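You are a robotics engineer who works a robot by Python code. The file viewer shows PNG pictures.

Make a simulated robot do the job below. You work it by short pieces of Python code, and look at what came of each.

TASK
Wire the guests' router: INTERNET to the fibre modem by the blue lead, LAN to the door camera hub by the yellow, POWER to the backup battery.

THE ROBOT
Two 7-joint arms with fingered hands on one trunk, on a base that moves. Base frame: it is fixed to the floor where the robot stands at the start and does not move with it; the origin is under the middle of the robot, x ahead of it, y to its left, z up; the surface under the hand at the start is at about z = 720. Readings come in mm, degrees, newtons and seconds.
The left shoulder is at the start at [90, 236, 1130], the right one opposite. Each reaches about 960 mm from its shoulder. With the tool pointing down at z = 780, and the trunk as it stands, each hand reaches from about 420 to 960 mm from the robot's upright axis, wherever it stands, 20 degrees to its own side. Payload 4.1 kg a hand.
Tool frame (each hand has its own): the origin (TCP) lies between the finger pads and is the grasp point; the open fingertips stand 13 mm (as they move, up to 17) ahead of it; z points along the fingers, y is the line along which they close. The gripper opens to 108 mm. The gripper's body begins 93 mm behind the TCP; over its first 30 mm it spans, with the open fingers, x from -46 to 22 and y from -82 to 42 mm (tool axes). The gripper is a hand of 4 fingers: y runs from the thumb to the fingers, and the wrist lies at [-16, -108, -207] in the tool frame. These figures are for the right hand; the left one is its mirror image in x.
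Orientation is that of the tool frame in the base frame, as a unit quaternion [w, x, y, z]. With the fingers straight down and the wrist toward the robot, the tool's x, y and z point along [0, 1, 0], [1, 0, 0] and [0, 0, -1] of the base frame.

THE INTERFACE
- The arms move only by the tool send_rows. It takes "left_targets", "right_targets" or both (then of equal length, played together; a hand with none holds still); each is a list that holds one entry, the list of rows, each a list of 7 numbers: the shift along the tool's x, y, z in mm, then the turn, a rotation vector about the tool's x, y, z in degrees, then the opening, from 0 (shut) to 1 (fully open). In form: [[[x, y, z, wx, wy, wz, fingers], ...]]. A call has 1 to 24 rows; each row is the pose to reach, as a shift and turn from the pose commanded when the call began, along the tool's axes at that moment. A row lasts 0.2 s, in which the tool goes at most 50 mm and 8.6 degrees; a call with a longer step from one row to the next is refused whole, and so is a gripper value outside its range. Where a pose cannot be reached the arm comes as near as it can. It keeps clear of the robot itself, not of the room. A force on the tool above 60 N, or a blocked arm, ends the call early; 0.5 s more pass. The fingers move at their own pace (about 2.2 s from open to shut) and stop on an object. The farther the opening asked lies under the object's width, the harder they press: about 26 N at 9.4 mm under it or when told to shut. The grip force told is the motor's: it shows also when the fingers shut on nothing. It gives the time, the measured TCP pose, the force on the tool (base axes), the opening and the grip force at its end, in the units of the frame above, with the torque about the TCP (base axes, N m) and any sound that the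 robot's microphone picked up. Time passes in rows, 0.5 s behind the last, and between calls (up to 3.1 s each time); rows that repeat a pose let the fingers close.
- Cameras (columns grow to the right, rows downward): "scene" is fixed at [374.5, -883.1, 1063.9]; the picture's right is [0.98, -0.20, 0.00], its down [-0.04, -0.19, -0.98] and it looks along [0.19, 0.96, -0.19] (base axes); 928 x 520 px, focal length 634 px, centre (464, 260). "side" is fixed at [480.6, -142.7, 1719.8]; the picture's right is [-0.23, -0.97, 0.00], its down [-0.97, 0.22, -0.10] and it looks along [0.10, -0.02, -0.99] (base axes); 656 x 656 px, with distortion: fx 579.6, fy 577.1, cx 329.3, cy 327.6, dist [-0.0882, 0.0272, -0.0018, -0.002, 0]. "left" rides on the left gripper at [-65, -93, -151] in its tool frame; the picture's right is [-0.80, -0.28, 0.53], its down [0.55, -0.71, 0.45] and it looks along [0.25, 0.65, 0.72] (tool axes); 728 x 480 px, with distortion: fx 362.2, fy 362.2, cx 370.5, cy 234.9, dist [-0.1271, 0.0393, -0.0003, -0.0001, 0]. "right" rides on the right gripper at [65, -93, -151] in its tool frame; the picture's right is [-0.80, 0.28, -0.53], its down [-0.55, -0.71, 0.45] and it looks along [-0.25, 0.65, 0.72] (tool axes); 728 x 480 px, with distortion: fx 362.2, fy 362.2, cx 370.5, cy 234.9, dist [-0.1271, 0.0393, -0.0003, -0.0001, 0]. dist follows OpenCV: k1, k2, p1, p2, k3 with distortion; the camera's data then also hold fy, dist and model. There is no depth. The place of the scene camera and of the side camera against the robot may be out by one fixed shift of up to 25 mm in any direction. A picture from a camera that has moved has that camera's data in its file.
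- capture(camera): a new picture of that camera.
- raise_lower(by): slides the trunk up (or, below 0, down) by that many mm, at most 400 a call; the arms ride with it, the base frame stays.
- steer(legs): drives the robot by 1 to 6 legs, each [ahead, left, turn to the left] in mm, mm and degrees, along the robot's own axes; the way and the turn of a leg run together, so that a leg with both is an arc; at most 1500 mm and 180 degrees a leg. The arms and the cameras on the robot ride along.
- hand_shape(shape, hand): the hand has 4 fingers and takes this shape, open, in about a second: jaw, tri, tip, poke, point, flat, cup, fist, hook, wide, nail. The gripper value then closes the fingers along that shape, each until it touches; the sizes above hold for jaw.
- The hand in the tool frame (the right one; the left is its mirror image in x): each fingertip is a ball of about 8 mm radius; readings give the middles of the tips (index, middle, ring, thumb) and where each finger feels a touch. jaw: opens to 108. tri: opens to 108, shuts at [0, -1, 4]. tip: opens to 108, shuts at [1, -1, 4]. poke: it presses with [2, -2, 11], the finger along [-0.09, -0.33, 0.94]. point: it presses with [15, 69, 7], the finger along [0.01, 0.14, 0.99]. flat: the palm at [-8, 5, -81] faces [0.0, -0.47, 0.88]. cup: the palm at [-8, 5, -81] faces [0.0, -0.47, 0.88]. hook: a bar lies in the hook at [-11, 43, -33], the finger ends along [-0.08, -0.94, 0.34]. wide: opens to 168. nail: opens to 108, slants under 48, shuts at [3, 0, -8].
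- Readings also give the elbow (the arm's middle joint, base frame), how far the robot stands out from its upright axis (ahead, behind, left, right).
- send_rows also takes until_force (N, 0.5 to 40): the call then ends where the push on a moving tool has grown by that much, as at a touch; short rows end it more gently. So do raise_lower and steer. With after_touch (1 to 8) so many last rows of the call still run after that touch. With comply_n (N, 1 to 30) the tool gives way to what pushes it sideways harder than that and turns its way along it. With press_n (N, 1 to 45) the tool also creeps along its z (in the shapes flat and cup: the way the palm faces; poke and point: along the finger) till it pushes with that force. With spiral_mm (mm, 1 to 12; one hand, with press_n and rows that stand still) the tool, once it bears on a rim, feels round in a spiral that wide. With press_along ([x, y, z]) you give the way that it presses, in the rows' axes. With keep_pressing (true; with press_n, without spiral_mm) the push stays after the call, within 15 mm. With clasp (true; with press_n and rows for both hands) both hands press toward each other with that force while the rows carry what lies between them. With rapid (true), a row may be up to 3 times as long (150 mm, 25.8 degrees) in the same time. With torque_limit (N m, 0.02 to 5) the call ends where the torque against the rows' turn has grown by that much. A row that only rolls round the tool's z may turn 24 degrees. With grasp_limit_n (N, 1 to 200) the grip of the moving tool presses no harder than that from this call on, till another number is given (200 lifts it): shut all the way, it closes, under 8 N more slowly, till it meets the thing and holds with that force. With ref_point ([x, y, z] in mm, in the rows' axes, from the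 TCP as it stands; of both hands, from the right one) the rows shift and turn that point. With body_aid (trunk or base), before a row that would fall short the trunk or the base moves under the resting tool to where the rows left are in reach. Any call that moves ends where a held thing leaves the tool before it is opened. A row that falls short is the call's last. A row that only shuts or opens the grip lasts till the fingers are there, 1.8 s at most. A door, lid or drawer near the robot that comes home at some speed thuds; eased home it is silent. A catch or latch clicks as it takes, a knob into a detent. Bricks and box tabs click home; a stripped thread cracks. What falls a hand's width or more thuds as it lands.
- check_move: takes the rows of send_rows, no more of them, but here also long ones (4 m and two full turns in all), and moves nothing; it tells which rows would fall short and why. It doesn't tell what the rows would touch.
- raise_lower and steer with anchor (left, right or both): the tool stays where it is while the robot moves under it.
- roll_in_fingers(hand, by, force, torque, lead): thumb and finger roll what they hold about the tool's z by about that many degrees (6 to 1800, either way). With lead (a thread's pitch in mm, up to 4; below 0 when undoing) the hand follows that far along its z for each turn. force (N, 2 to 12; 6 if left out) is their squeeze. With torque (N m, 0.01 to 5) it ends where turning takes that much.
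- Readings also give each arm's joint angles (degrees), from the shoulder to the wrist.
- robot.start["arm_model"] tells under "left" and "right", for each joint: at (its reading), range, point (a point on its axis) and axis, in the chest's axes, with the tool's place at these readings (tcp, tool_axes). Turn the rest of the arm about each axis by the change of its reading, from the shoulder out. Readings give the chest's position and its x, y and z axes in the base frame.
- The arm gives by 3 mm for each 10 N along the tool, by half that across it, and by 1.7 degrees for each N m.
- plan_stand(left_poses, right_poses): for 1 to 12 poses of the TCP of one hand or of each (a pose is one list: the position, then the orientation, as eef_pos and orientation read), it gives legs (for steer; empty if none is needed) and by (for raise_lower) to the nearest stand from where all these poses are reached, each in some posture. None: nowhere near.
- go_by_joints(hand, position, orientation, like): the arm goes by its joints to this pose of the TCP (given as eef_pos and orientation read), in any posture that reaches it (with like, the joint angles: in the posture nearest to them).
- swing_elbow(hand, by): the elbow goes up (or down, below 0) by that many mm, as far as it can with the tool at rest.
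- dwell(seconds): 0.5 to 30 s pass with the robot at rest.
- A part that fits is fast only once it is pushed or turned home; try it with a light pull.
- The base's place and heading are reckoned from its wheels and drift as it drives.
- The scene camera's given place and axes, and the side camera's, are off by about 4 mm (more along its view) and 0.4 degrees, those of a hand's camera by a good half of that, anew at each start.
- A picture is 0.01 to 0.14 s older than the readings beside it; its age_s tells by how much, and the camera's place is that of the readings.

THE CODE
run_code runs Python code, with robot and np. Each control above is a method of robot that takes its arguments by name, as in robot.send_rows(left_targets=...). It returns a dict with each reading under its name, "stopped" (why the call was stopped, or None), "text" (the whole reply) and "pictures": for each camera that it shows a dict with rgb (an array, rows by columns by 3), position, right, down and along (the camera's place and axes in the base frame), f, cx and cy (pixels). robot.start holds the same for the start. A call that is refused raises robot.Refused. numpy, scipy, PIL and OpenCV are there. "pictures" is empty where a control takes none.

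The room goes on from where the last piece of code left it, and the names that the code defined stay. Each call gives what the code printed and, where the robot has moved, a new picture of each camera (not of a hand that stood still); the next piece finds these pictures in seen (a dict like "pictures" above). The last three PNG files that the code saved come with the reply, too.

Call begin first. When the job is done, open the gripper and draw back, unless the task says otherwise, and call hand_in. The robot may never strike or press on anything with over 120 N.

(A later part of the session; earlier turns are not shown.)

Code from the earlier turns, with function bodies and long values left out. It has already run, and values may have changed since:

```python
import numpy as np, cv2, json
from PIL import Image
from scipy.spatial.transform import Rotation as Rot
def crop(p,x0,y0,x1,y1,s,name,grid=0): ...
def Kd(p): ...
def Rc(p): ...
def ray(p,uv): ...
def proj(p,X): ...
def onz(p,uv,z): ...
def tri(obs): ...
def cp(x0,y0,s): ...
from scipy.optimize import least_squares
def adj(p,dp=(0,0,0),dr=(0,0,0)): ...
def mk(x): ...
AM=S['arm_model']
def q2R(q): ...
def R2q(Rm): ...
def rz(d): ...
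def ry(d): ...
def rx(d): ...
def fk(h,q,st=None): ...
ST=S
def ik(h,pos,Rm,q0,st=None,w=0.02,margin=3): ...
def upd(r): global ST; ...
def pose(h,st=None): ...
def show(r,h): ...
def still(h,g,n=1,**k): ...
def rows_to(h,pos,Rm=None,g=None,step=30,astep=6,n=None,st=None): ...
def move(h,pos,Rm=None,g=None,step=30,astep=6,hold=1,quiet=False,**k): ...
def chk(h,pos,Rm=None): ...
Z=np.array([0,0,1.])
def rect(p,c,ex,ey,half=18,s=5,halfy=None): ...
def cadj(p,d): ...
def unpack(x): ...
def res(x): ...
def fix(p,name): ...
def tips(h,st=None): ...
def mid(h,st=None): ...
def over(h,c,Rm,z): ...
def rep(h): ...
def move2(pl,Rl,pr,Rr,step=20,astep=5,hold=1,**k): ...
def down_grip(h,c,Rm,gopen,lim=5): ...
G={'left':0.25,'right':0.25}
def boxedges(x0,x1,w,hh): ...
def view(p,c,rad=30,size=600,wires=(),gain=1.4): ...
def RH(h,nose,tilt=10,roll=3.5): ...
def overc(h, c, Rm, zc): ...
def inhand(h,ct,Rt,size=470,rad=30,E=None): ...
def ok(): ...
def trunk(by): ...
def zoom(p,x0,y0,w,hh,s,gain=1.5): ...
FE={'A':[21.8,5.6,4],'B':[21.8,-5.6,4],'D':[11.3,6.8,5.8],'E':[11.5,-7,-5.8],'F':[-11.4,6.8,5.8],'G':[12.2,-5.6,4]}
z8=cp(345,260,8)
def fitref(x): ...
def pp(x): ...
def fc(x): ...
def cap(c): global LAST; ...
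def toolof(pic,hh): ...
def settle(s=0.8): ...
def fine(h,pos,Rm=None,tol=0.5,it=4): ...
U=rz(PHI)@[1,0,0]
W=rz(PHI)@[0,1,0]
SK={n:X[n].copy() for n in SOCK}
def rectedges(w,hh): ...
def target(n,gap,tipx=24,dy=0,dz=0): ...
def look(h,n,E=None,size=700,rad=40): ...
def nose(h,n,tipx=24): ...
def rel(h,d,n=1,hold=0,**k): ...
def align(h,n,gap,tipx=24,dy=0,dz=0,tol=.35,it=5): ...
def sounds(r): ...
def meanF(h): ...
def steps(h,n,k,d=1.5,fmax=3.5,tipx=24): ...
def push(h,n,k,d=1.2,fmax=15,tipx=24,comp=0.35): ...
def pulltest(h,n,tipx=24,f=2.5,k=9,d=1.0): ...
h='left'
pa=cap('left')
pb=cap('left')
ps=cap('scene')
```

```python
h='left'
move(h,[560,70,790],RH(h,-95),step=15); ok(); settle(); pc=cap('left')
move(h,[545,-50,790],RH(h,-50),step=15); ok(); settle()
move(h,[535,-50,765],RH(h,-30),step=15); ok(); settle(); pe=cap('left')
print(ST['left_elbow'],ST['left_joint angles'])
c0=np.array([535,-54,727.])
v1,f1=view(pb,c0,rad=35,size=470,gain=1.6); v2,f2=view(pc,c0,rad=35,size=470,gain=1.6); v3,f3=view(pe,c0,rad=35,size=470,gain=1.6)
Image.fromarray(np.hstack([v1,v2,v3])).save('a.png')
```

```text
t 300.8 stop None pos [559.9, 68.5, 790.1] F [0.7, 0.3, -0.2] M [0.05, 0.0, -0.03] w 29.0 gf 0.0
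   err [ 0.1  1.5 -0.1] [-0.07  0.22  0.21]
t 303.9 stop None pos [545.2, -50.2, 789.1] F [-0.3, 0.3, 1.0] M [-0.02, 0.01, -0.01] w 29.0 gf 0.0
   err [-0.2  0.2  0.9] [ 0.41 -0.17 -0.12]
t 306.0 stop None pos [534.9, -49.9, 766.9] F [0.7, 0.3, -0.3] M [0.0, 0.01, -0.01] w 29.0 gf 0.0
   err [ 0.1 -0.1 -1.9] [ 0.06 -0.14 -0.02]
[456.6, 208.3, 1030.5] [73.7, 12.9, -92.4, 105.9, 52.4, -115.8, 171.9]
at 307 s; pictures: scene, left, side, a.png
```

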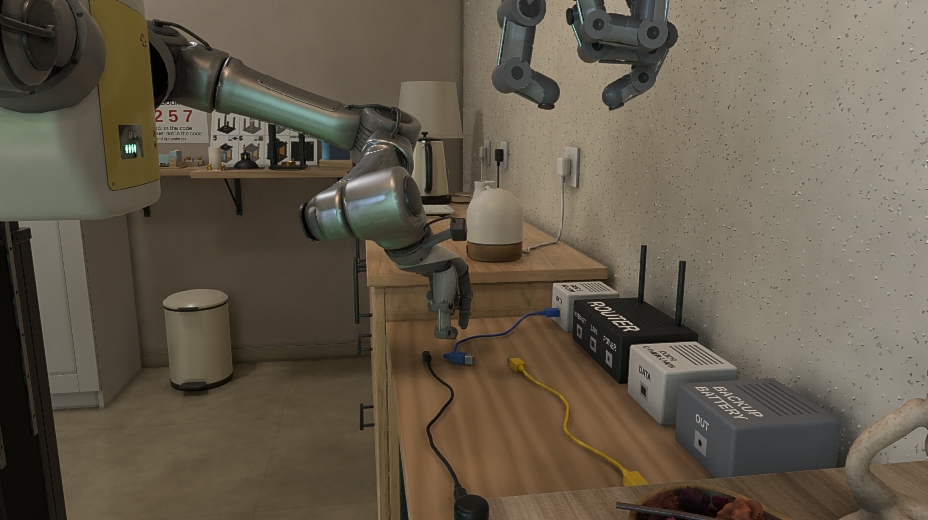

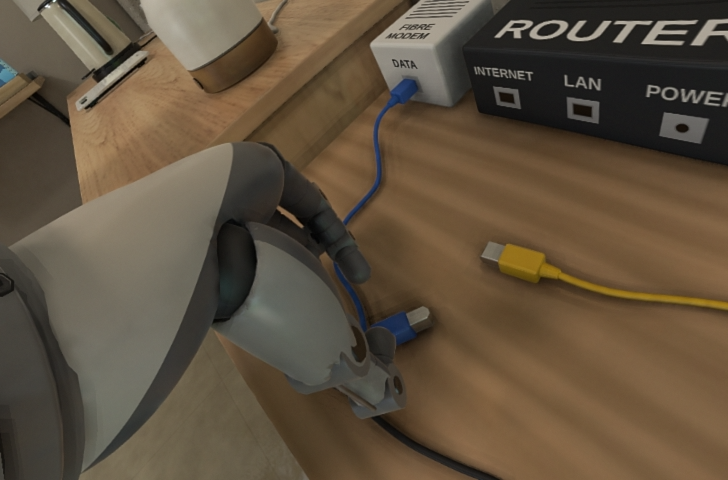

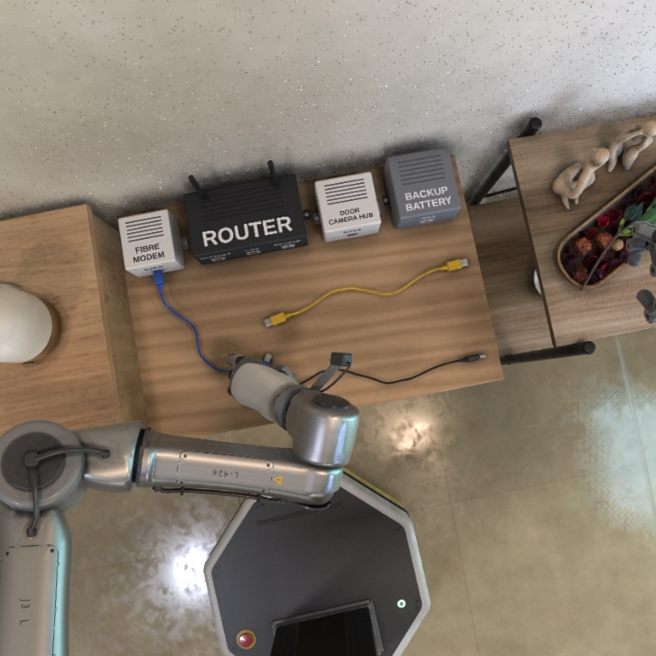

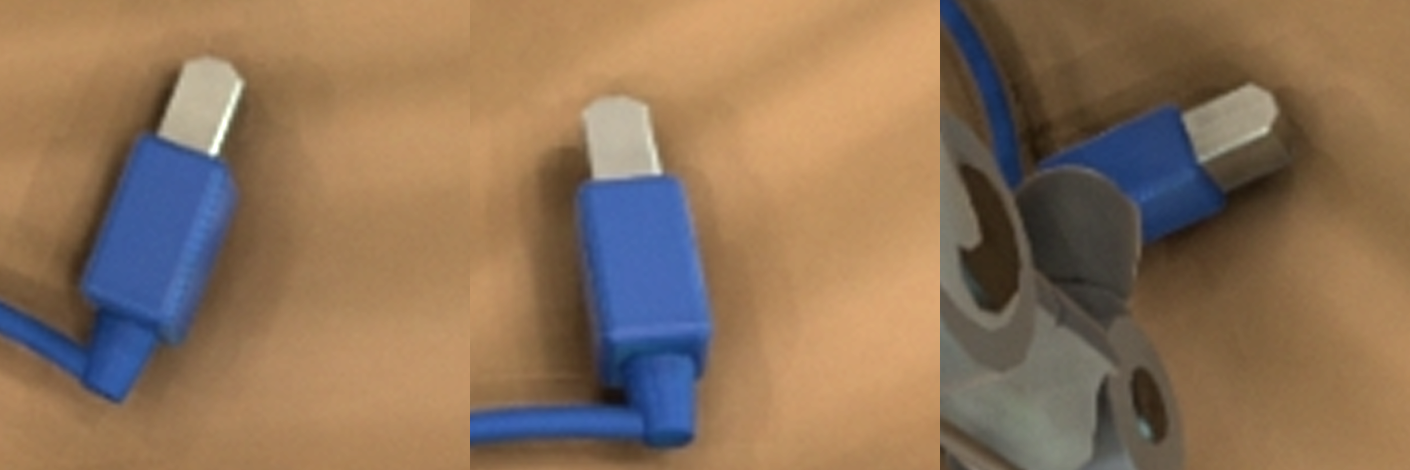

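```python
fr=tri([(pb,f1(188,147)),(pc,f2(163,180)),(pe,f3(247,135))]); re_=tri([(pb,f1(122,305)),(pc,f2(185,330))]); print(fr,re_)
A_=(onz(pb,f1(188,147),734)+onz(pc,f2(163,180),734)+onz(pe,f3(247,135),734))/3; B_=(onz(pb,f1(122,305),734)+onz(pc,f2(185,330),734))/2
print(onz(pb,f1(188,147),734),onz(pc,f2(163,180),734),onz(pe,f3(247,135),734),B_)
cc=(A_+B_)/2; th=np.degrees(np.arctan2(*(A_-B_)[[1,0]])); print(cc,th)
h='left'; Rn=RH(h,-48,roll=0)
move(h,[535,-45,790],Rn,step=15)
upd(robot.hand_shape(shape='tip',hand=h)); G[h]=.45; still(h,.45,8); settle(); print(ST['left_fingertips'])
nl=rz(th)@[0,1,0]
def thumb_to(P): return np.array(P)-Rn@np.array(ST['left_fingertips'][3])
start=np.r_[(cc+rz(th)@[0,0,0]-nl*(5.7+8+3))[:2],734.0]
move(h,thumb_to(start+[0,0,20]),Rn,step=10); move(h,thumb_to(start),Rn,step=4); settle(); rep(h); print(tips(h),start,ST['left_joint angles'])
Image.fromarray(np.hstack([view(cap('left'),cc,rad=45,size=600)[0],view(cap('scene'),cc,rad=45,size=600)[0]])).save('a.png')
```

```text
(array([545.69, -50.23, 733.28]), [[-1.1, 0.6], [-1.8, -2.2], [-0.1, 2.7]]) (array([526.73, -38.09, 732.47]), [[0.3, 0.7], [-0.6, -0.5]])
[545.71 -50.94 734.  ] [543.57 -49.67 734.  ] [546.95 -49.59 734.  ] [526.27 -37.87 734.  ]
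[535.84 -43.97 734.  ] -32.503390388560085
t 308.2 stop None pos [534.1, -46.6, 788.3] F [-0.6, 0.6, -0.7] M [-0.02, 0.0, 0.03] w 29.0 gf 0.2
   err [0.9 1.6 1.7] [ 0.07 -0.22  0.26]
[[0.8, 31.9, 4.9], [9.8, -3.5, -51.0], [27.4, -7.2, -60.0], [3.3, -32.1, 3.0]]
t 314.1 stop None pos [552.3, -38.5, 758.7] F [0.6, 0.0, 0.1] M [-0.02, 0.02, -0.01] w 46.4 gf 0.1
   err [ 0.25 -0.1  -1.17] [ 0.12  0.12 -0.02]
t 316.0 stop None pos [552.8, -37.8, 736.3] F [0.6, -0.5, -0.1] M [-0.04, 0.0, -0.02] w 46.4 gf 0.0
   err [-0.25 -0.8   1.23] [ 0.12  0.12 -0.02]
t 316.8 stop None pos [552.8, -37.7, 736.3] F [-0.3, 0.0, 0.2] M [-0.03, -0.02, -0.04] w 46.4 gf 0.1
   tips [0.8, 31.9, 4.9] [3.3, -32.1, 3.0] touch None []
[[576.55 -16.41 731.34]
 [537.71 -26.19 784.77]
 [522.3  -14.61 790.52]
 [527.13 -57.17 732.76]] [526.86 -58.05 734.  ] [73.8, 20.1, -99.4, 109.5, 40.8, -99.5, 157.5]
at 317 s; pictures: scene, left, side, a.png
```

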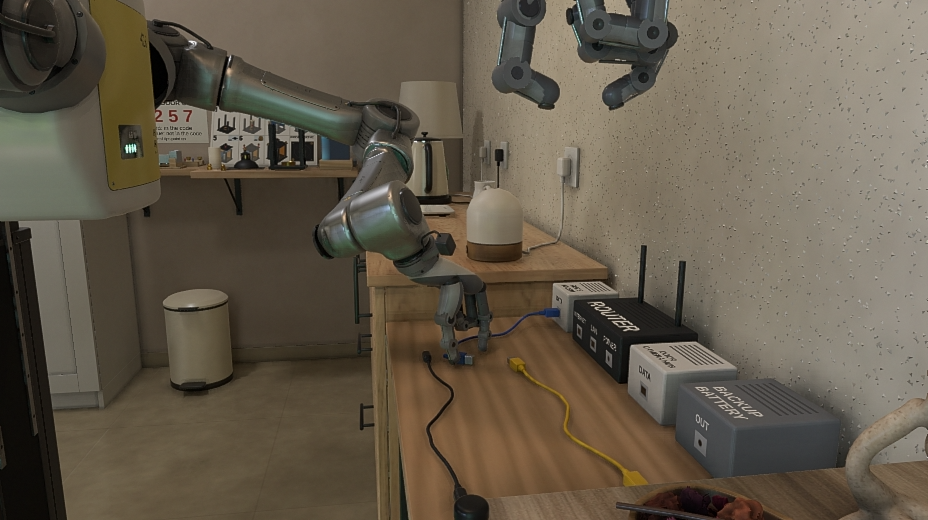

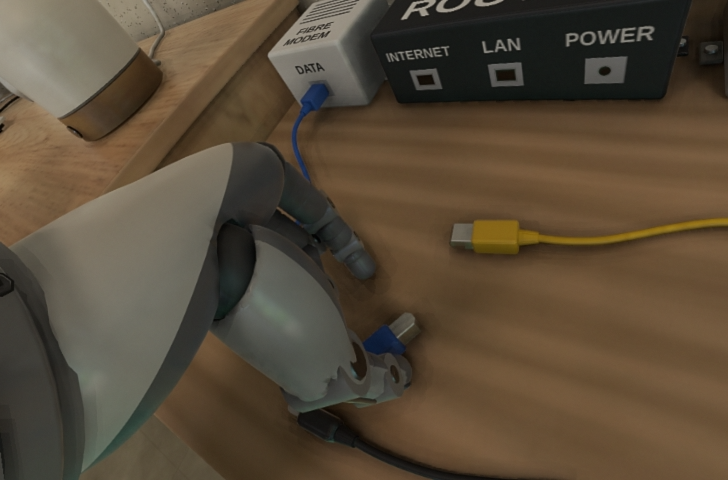

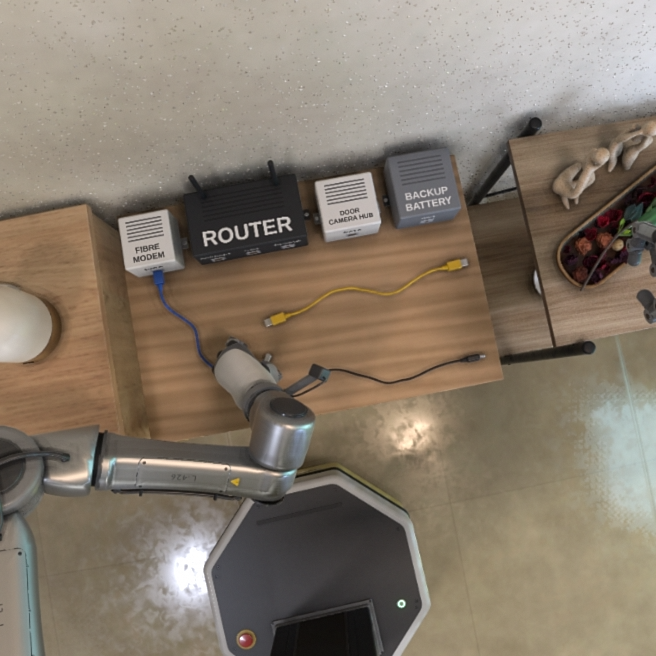

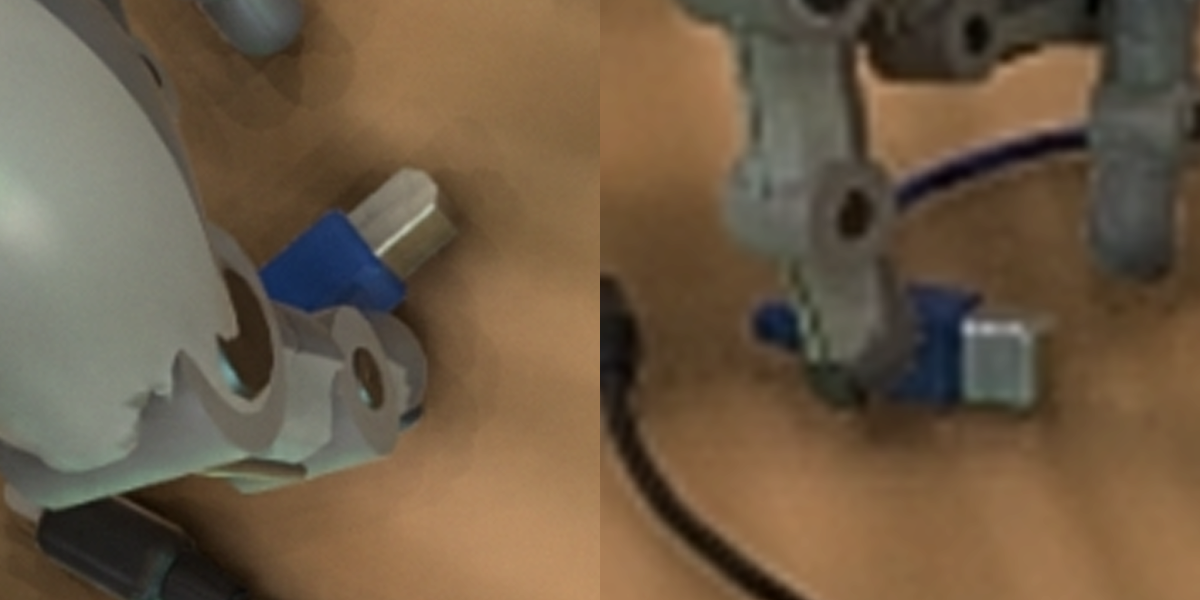

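```python
def path(h,ds,**k):
    p,Rm=pose(h); rows=[[*map(float,Rm.T@np.array(d,float)),0,0,0,float(G[h])] for d in ds]
    return upd(robot.send_rows(**{h+'_targets':[rows]},**k))
h='left'
xs=np.linspace(1.2,18,15); zs=np.interp(xs,[0,2.5,6.5,10.5,14.5,18],[0,0,2.7,5,6.3,6.5])
r=path(h,[nl*x+Z*z for x,z in zip(xs,zs)]); rep(h); settle()
i1=np.hstack([view(cap('left'),cc+nl*10,rad=45,size=500)[0],view(cap('scene'),cc+nl*10,rad=45,size=500)[0]])
rel(h,-nl*8+Z*25,n=5); settle()
i2=np.hstack([view(cap('left'),cc+nl*10,rad=45,size=500)[0],view(cap('scene'),cc+nl*10,rad=45,size=500)[0]])
Image.fromarray(np.vstack([i1,i2])).save('a.png')
```

```text
t 320.1 stop None pos [562.7, -22.7, 743.8] F [1.0, -0.2, 0.4] M [0.01, 0.0, -0.03] w 46.5 gf 0.0
   tips [0.8, 31.9, 4.9] [3.3, -32.1, 3.0] touch [None, None, None, [6.6, -28.1, 9.1]] []
at 323 s; pictures: scene, left, side, a.png
```

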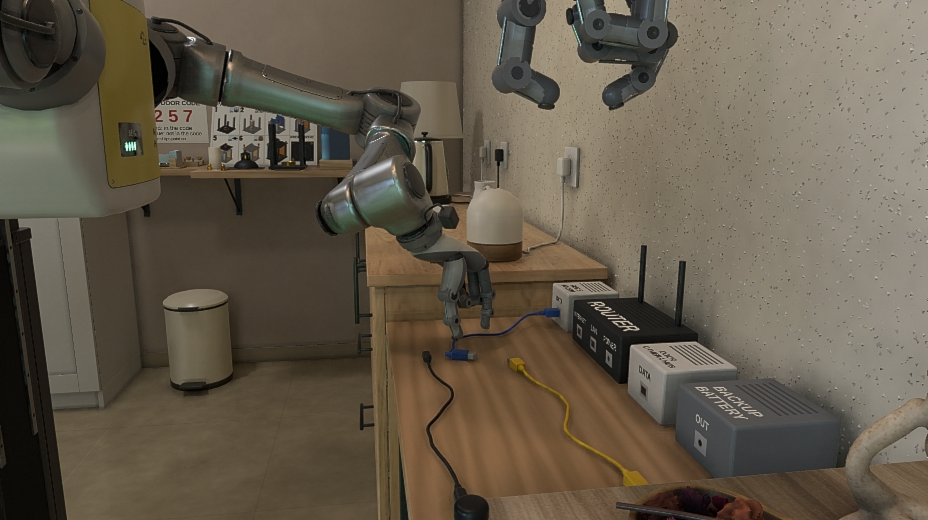

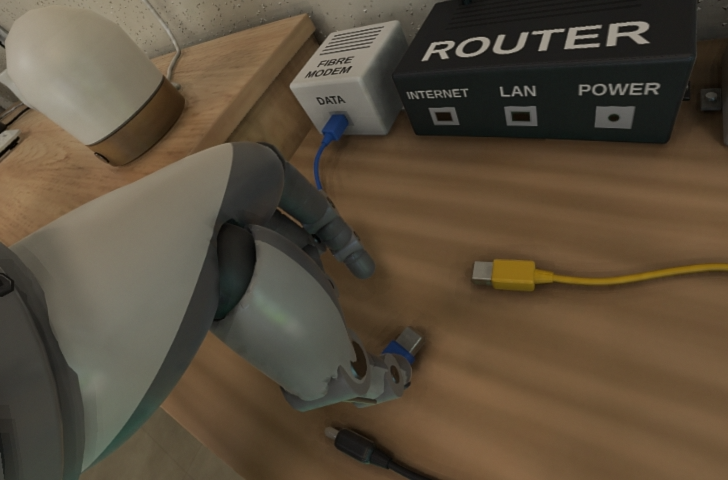

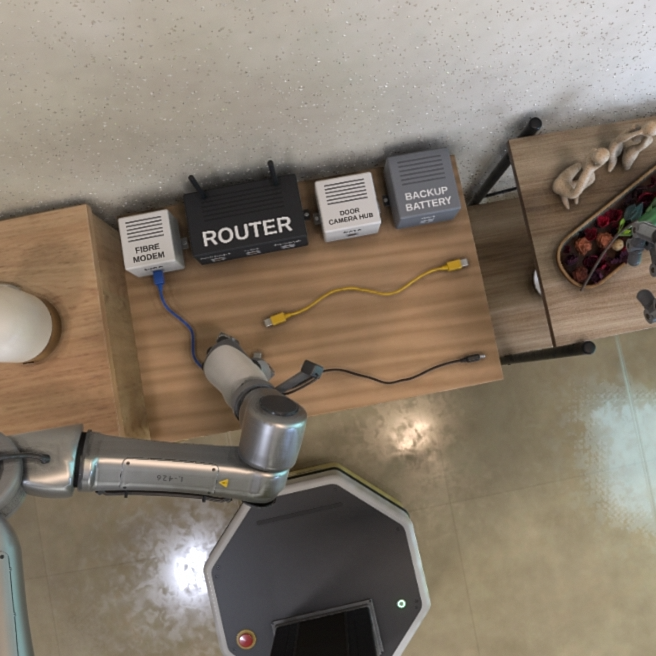

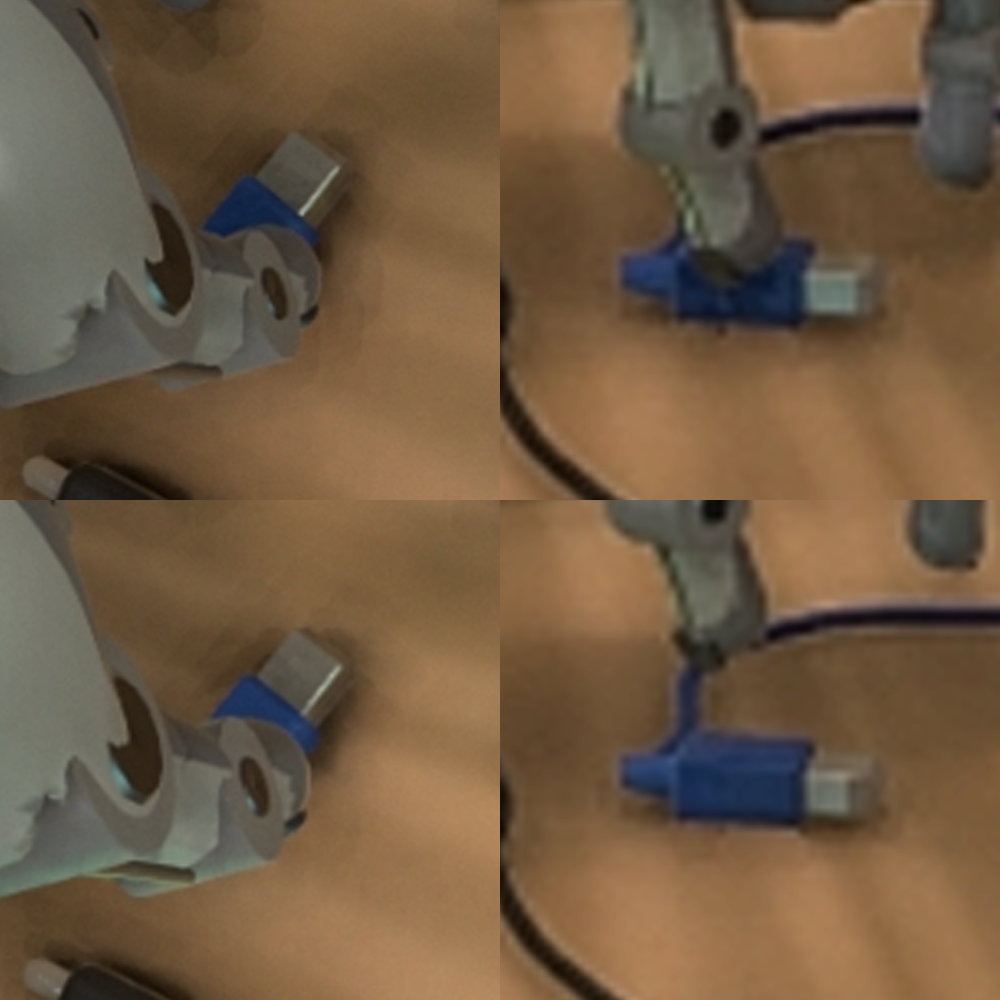

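```python
h='left'
move(h,[540,-20,785],RH(h,-55),step=15)
upd(robot.hand_shape(shape='nail',hand=h)); G[h]=.26; still(h,.26,10); settle()
pa=cap(h)
def top(p,c,z=731,half=35,s=10,gain=1.5):
    im=rect(p,[c[0],c[1],z],np.array([0,-1.,0]),np.array([-1.,0,0]),half=half,s=s); im=np.clip(im*gain,0,255).astype(np.uint8)
    return im,(lambda X,Y:np.array([c[0]-(Y/s-half),c[1]-(X/s-half),z]))
im,ft=top(pa,[543,-33]); Image.fromarray(im).save('a.png')
def best(h,pos,Rm,st,q0):
    rg=np.array(AM[h]['range']); lo,hi=rg[:,0],rg[:,1]
    def f(q):
        p,Rr,_=fk(h,q,st); m=np.minimum(q-lo,hi-q)
        return np.r_[p-pos,np.degrees(Rot.from_matrix(Rr@Rm.T).as_rotvec())*3,np.maximum(0,15-m)*.05,.002*(q-q0)]
    s=least_squares(f,np.array(q0,float),max_nfev=80); q=s.x
    return np.round(q),round(float(np.minimum(q-lo,hi-q).min()),1),round(float(np.linalg.norm(s.fun[:6])),1)
for dz in(0,80,160):
  for tilt in(6,12,18):
    st=dict(ST); st['chest position']=np.array(ST['chest position'])+[0,0,dz]
    print(dz,tilt,best(h,np.array([540,-32,720]),RH(h,-25,tilt),st,ST['left_joint angles']),best(h,np.array([720,-8,738]),RH(h,-2.4,tilt-3),st,ST['left_joint angles']))
```

```text
t 324.1 stop None pos [541.4, -20.9, 785.5] F [0.0, 0.4, 0.5] M [0.03, 0.02, 0.0] w 47.5 gf 0.0
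   err [-1.4  0.9 -0.5] [-0.29 -0.03 -0.19]
0 6 (array([  72.,   12.,  -96.,   98.,   55., -111.,  172.]), 0.3, 0.0) (array([  82.,  -12., -114.,   21.,   89.,  -92.,  141.]), 10.6, 1.3)
0 12 (array([  63.,   12.,  -90.,  100.,   40., -118.,  169.]), -2.5, 0.0) (array([ 77.,  -3., -92.,  42.,  62., -99., 154.]), 16.0, 0.0)
0 18 (array([  54.,   11.,  -85.,  100.,   24., -121.,  163.]), -5.9, 0.0) (array([  72.,    0.,  -85.,   50.,   48., -103.,  159.]), 12.4, 0.0)
80 6 (array([  59.,    7.,  -94.,   86.,   40., -110.,  164.]), 5.5, 0.0) (array([  76.,  -13., -121.,   21.,   89.,  -82.,  145.]), 9.7, 18.0)
80 12 (array([  52.,    8.,  -89.,   87.,   26., -112.,  161.]), 3.0, 0.0) (array([  75.,  -14., -125.,   21.,   89.,  -81.,  150.]), 8.6, 8.6)
80 18 (array([  45.,    8.,  -85.,   87.,   13., -112.,  158.]), 2.9, 0.0) (array([  74.,  -14., -123.,   23.,   83.,  -81.,  156.]), 8.8, 0.1)
160 6 (array([  50.,    2.,  -94.,   70.,   30., -101.,  158.]), 13.6, 0.0) (array([  69.,  -14., -128.,   21.,   89.,  -71.,  149.]), 9.4, 39.9)
160 12 (array([  44.,    3.,  -90.,   71.,   18., -102.,  157.]), 13.1, 0.0) (array([  69.,  -15., -132.,   21.,   89.,  -70.,  154.]), 8.4, 31.2)
160 18 (array([  39.,    3.,  -86.,   72.,    6., -101.,  157.]), 14.3, 0.0) (array([  68.,  -16., -137.,   21.,   89.,  -69.,  160.]), 7.4, 23.5)
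at 329 s; pictures: scene, left, side, a.png
```

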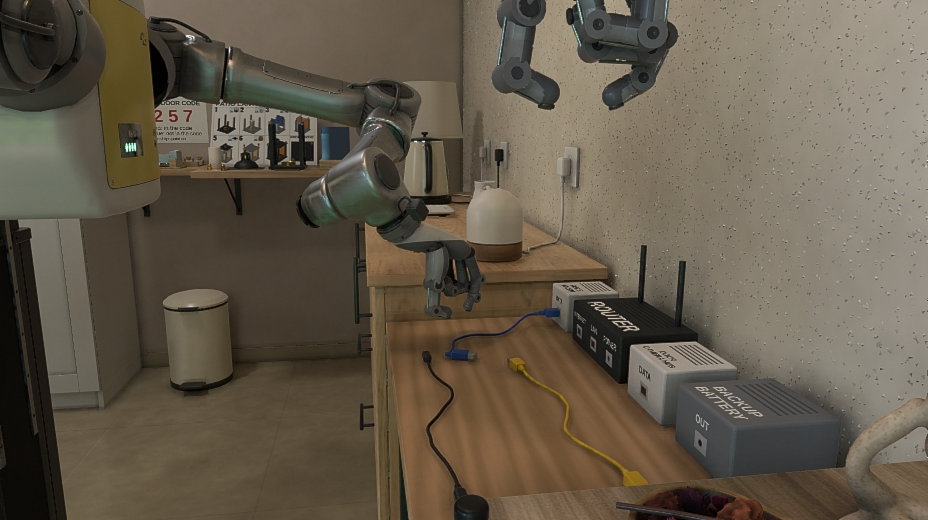

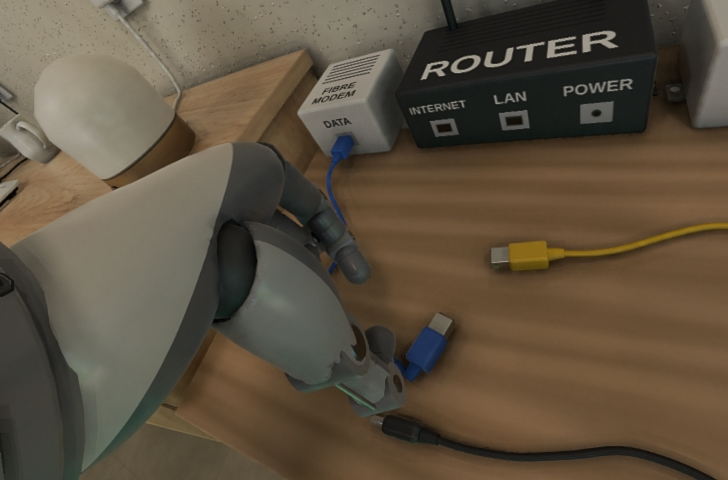

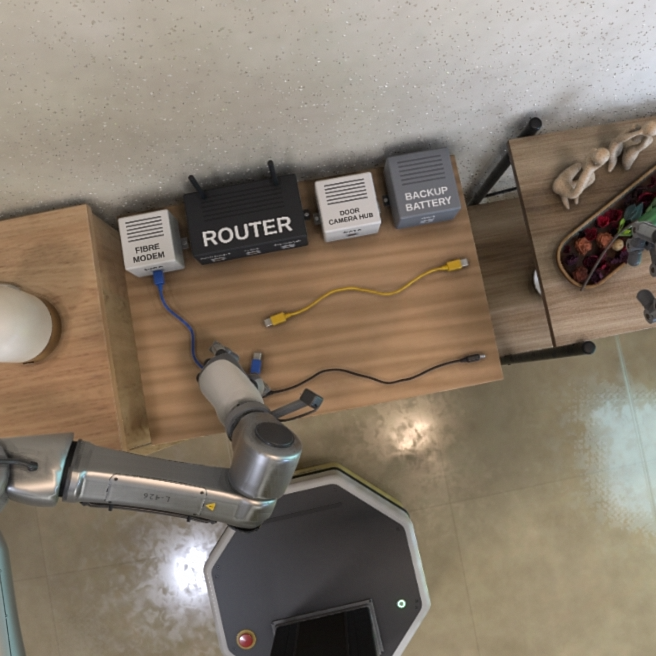

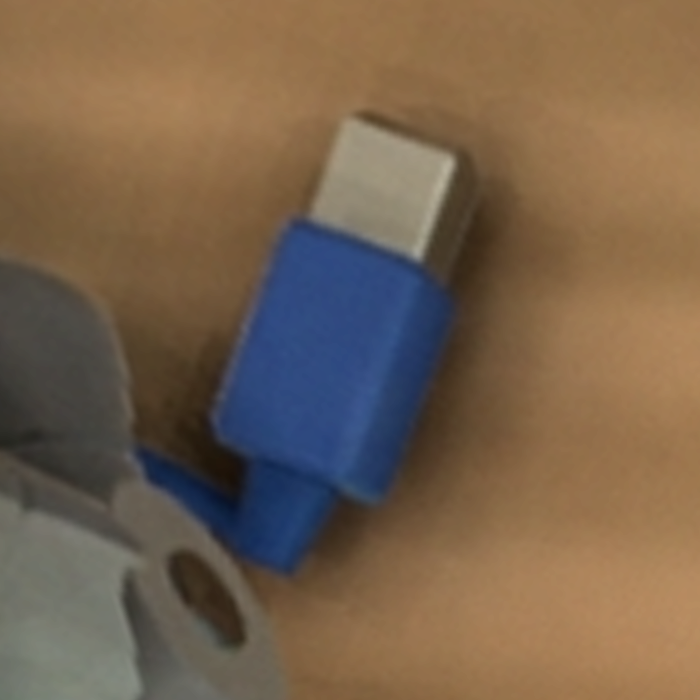

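```python
h='left'
cb=ft(317,352); cb[2]=725.3; th=-19.6; print(cb)
trunk(150)
move(h,[541,-28,830],RH(h,-40),step=20); ok()
Rg=RH(h,th)
move(h,overc(h,cb-rz(th)@[4,0,0],Rg,760),Rg,step=15); ok(); settle()
print(ST['left_joint angles'],ST['left_elbow'])
DATA=boxedges(-12,12,14.6,11.6)+boxedges(12,24,11.7,8)
w=[(DATA,cb,rz(th))]
Image.fromarray(np.hstack([view(cap(h),cb,wires=w)[0],view(cap('scene'),cb,wires=w)[0]])).save('a.png')
```

```text
[542.8 -29.7 725.3]
t 333.3 stop None pos [539.5, -28.1, 830.3] F [0.1, -1.0, 0.6] M [-0.03, 0.03, 0.0] w 28.4 gf 0.1
   err [ 1.5  0.1 -0.3] [-0.23 -0.2   0.08]
t 335.1 stop None pos [540.0, -28.0, 751.4] F [0.3, -0.3, 0.2] M [-0.03, 0.0, -0.03] w 28.4 gf 0.1
   err [-0.31 -0.19 -0.08] [0.26 0.07 0.01]
[58.7, 5.7, -99.4, 81.6, 41.3, -104.7, 172.8] [401.0, 192.8, 1075.5]
at 336 s; pictures: scene, right, left, side, a.png
```

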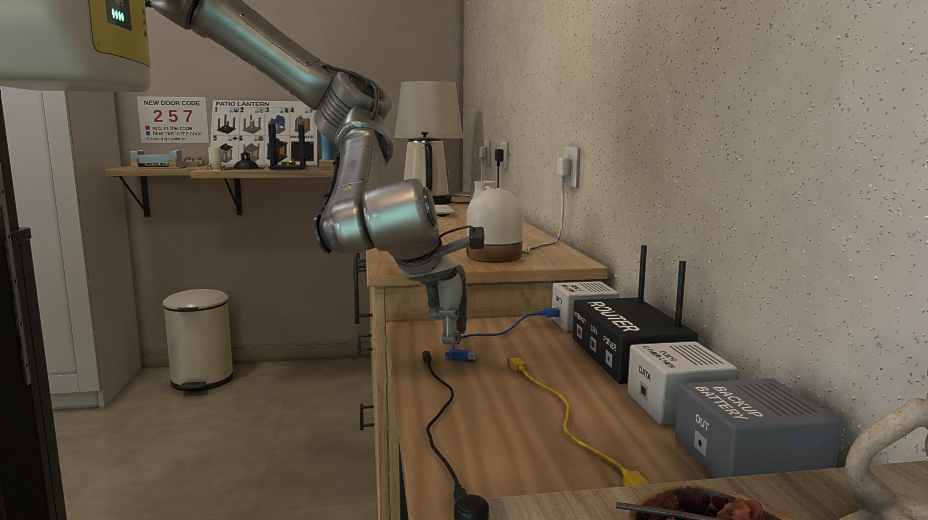

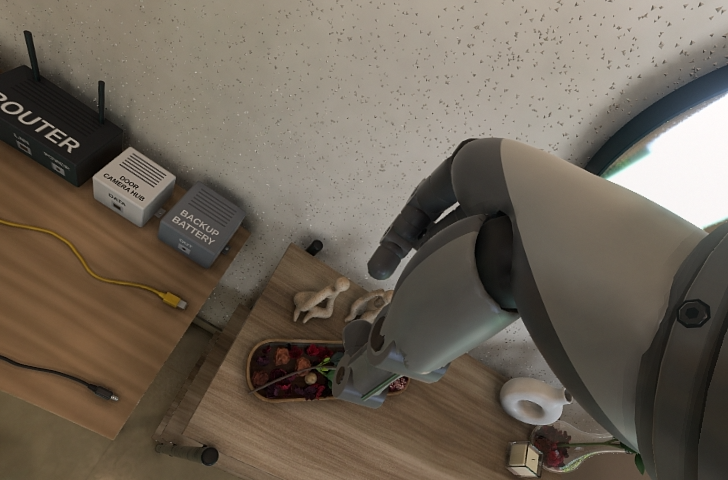

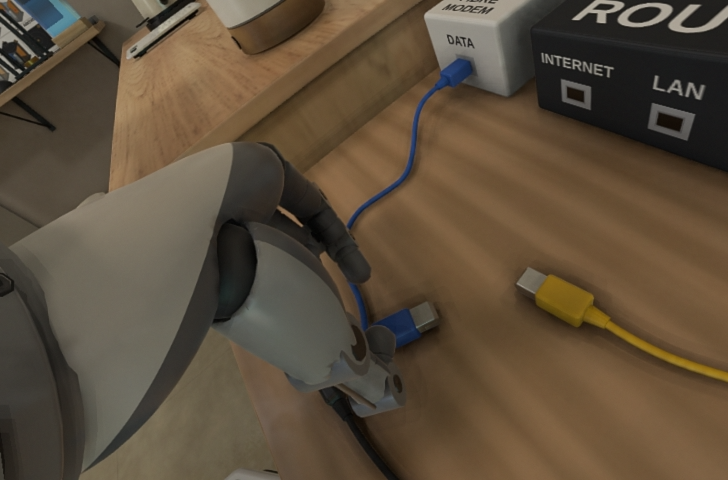

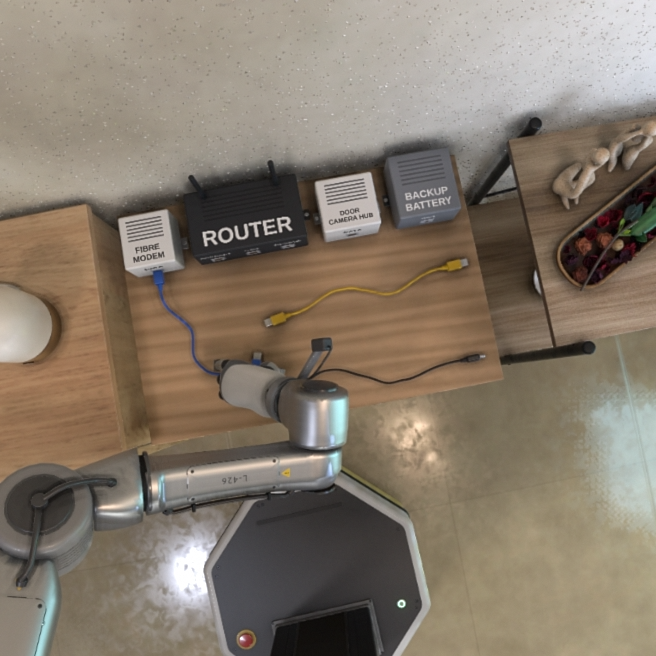

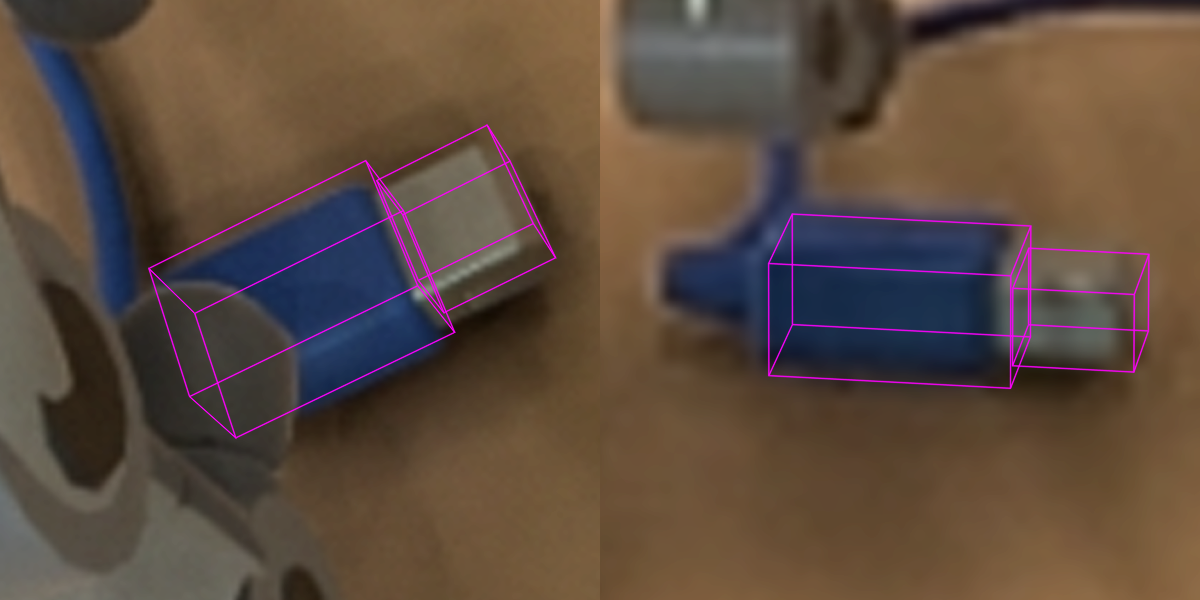

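```python
def pick(h,cb,th,Rg,back=3.5,lim=14,gopen=None):
    c=cb-rz(th)@[back,0,0]; go=G[h]
    move(h,overc(h,c,Rg,745),Rg,step=6,quiet=True); ok(); settle(.5)
    move(h,overc(h,c,Rg,732.5),Rg,step=4,quiet=True); ok(); settle(.5)
    still(h,go,8,press_n=3); rep(h); print(tips(h)[[0,3]])
    still(h,0,8,press_n=3,grasp_limit_n=5); G[h]=0; rep(h); print(tips(h)[[0,3]])
    still(h,0,6,press_n=2,grasp_limit_n=lim); rep(h); print(tips(h)[[0,3]])
h='left'
cb=cb+rz(th)@[-1.3,-1.2,0]
upd(robot.swing_elbow(hand=h,by=-35)); print(ST['left_joint angles'],ST['left_elbow']); settle()
pick(h,cb,th,Rg)
pl0=cap(h); ps0=cap('scene')
Image.fromarray(np.hstack([zoom(pl0,345,260,88,66,8,1.5),view(ps0,cb,size=528)[0]])).save('a.png')
```

```text
[52.7, 5.2, -92.6, 79.7, 32.6, -108.3, 166.6] [377.8, 198.0, 1045.9]
t 342.4 stop None pos [538.0, -28.5, 721.1] F [-1.1, 0.4, 3.9] M [-0.02, 0.07, -0.02] w 28.5 gf 0.0
   tips [-1.4, 21.8, -7.9] [-0.5, -21.5, -9.4] touch [None, None, None, [4.8, -16.8, -1.0]] []
[[545.    -8.47 730.55]
 [529.67 -48.97 729.  ]]
t 344.9 stop None pos [538.5, -28.6, 719.9] F [-0.3, -0.4, 2.1] M [-0.04, 0.01, -0.02] w 12.6 gf 5.0
   tips [-3.1, 11.9, -8.3] [-1.3, -14.9, -9.6] touch [[-2.1, 7.2, -8.3], None, None, [0.4, -11.3, -6.0]] []
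[[543.74 -18.48 729.4 ]
 [533.04 -43.14 728.54]]
t 346.6 stop None pos [538.6, -28.1, 720.1] F [1.1, 0.9, 1.7] M [0.01, -0.01, 0.01] w 11.7 gf 6.1
   tips [-3.3, 10.5, -8.1] [-1.3, -14.9, -9.6] touch [[-2.1, 5.2, -7.7], None, None, [0.2, -9.3, -6.8]] []
[[543.6  -19.37 729.34]
 [533.14 -42.64 728.74]]
at 347 s; pictures: scene, left, side, a.png
```

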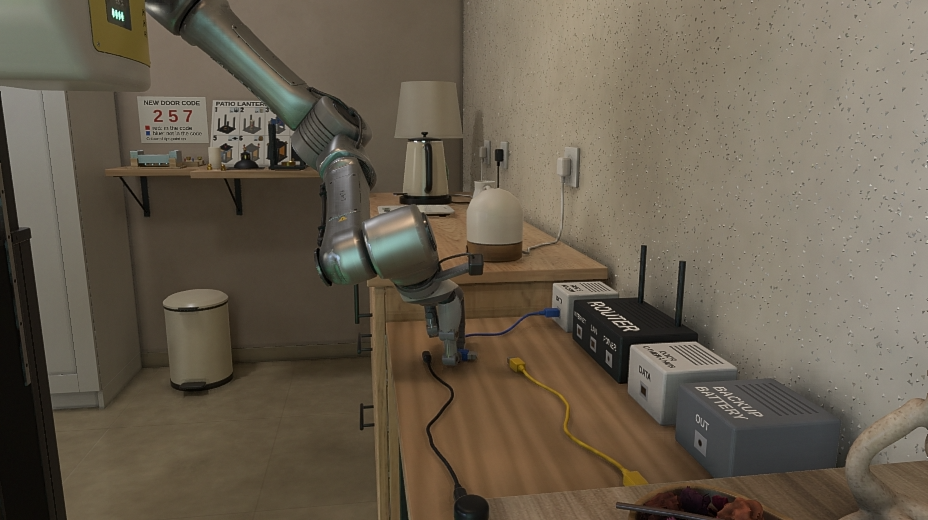

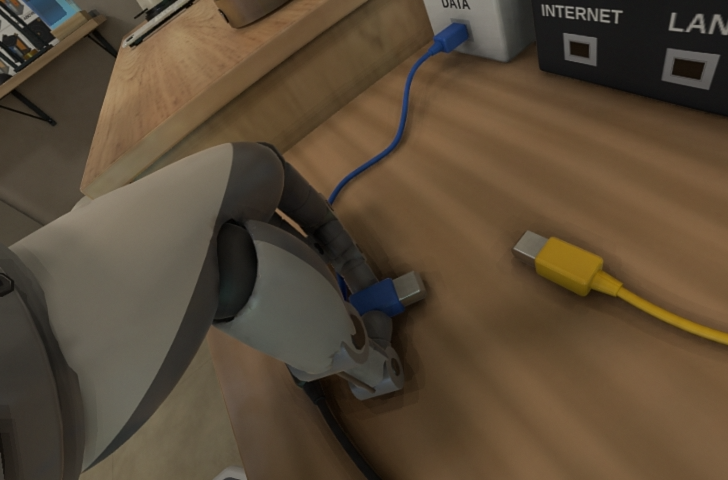

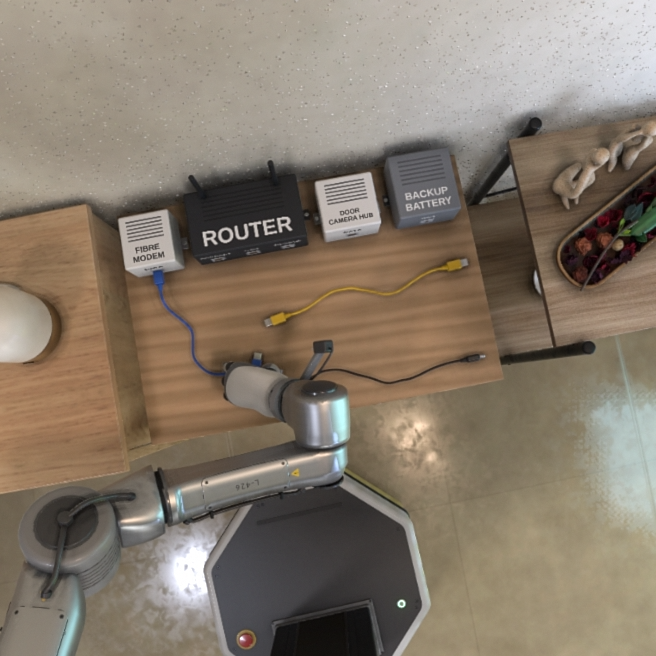

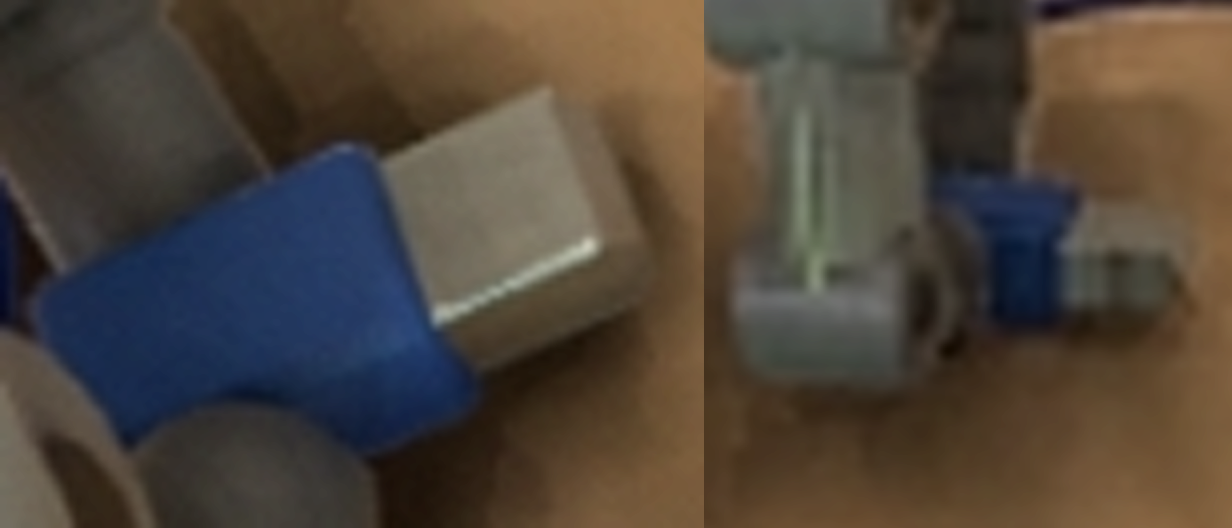

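```python
def setref(h,pic,ref,cb,th,FE_):
    def f(x): return np.concatenate([proj(pic,np.array([x[0],x[1],cb[2]])+rz(x[2])@np.array(FE_[k]))-ref[k] for k in ref])
    s=least_squares(f,[cb[0],cb[1],th]); pa,Ra=toolof(pic,h)
    print('ref',s.x,s.fun)
    return Ra.T@(np.array([s.x[0],s.x[1],cb[2]])-pa), Ra.T@rz(s.x[2]), dict(zip(ref,s.fun.reshape(-1,2)))
h='left'
ref={k:np.array(z8(*v)) for k,v in {'A':(547,90),'B':(598,243),'D':(348,144),'E':(480,395),'F':(34,305),'G':(436,322)}.items()}
cb[2]=725.8
ct0,Rt0,bias=setref(h,pl0,ref,cb,th,FE); ct,Rt=ct0,Rt0; print(ct0)
rel(h,Z*6,n=3,hold=1); rep(h); ok()
still(h,0,6,grasp_limit_n=36); rep(h); ok()
rel(h,Z*26,n=5); ok()
move(h,[590,-12,755],RH(h,-14),step=6,astep=2); ok()
upd(robot.raise_lower(by=-150,anchor=h)); ok(); print(ST['left_joint angles'],ST['left_elbow'])
move(h,*target('inet',40,dz=3),step=6,astep=2); ok(); settle(); rep(h); print(ST['left_joint angles'],ST['left_elbow'])
pl=cap(h); ps=cap('scene')
Image.fromarray(np.hstack([zoom(pl0,345,260,88,66,8,1.5),zoom(pl,345,260,88,66,8,1.8)])).save('a.png')
Image.fromarray(look(h,'inet',rad=48)).save('b.png')
```

```text
ref [542.41 -31.04 -20.84] [-2.3   1.07 -1.31 -0.16  1.41 -0.09  1.56  1.47  0.21 -0.78  0.58 -1.34]
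[-4.79 -2.77 -5.83]
t 347.8 stop None pos [538.9, -27.1, 724.5] F [-0.9, -0.7, 0.2] M [-0.03, 0.02, -0.02] w 10.3 gf 6.1
   tips [-2.8, 12.7, -7.2] [-1.4, -14.9, -9.1] touch [[-2.3, 7.3, -8.4], None, None, [0.0, -8.5, -9.0]] []
t 349.1 stop None pos [539.0, -27.0, 724.5] F [-0.5, 0.0, -0.3] M [0.01, 0.02, 0.01] w 10.3 gf 11.9
   tips [-2.5, 11.2, -8.1] [-0.9, -13.8, -9.2] touch [[-1.9, 7.0, -7.2], None, None, [0.3, -8.4, -7.7]] []
t 352.7 stop None pos [590.7, -12.9, 756.9] F [0.5, 0.2, 0.0] M [-0.01, 0.01, 0.0] w 9.8 gf 12.2
   err [-0.7  0.9 -1.9] [ 0.01  0.33 -0.22]
[67.3, 12.0, -87.6, 90.4, 49.9, -115.7, 171.9] [438.9, 213.1, 1017.6]
t 358.4 stop None pos [664.9, -3.6, 739.5] F [0.0, -1.0, -0.5] M [0.03, 0.0, -0.01] w 9.8 gf 11.5
   err [-0.8   0.47  0.92] [ 0.07 -0.04  0.49]
t 359.2 stop None pos [664.8, -3.7, 739.4] F [0.2, 0.0, 0.0] M [-0.01, -0.01, 0.0] w 9.8 gf 11.9
   tips [-2.7, 12.3, -6.9] [-0.6, -14.3, -9.2] touch [[-3.4, 7.8, -7.2], None, None, [-1.6, -7.8, -7.7]] []
[69.7, 4.5, -85.9, 63.3, 53.4, -108.9, 166.5] [434.4, 163.7, 1025.1]
at 359 s; pictures: scene, right, left, side, a.png, b.png
```

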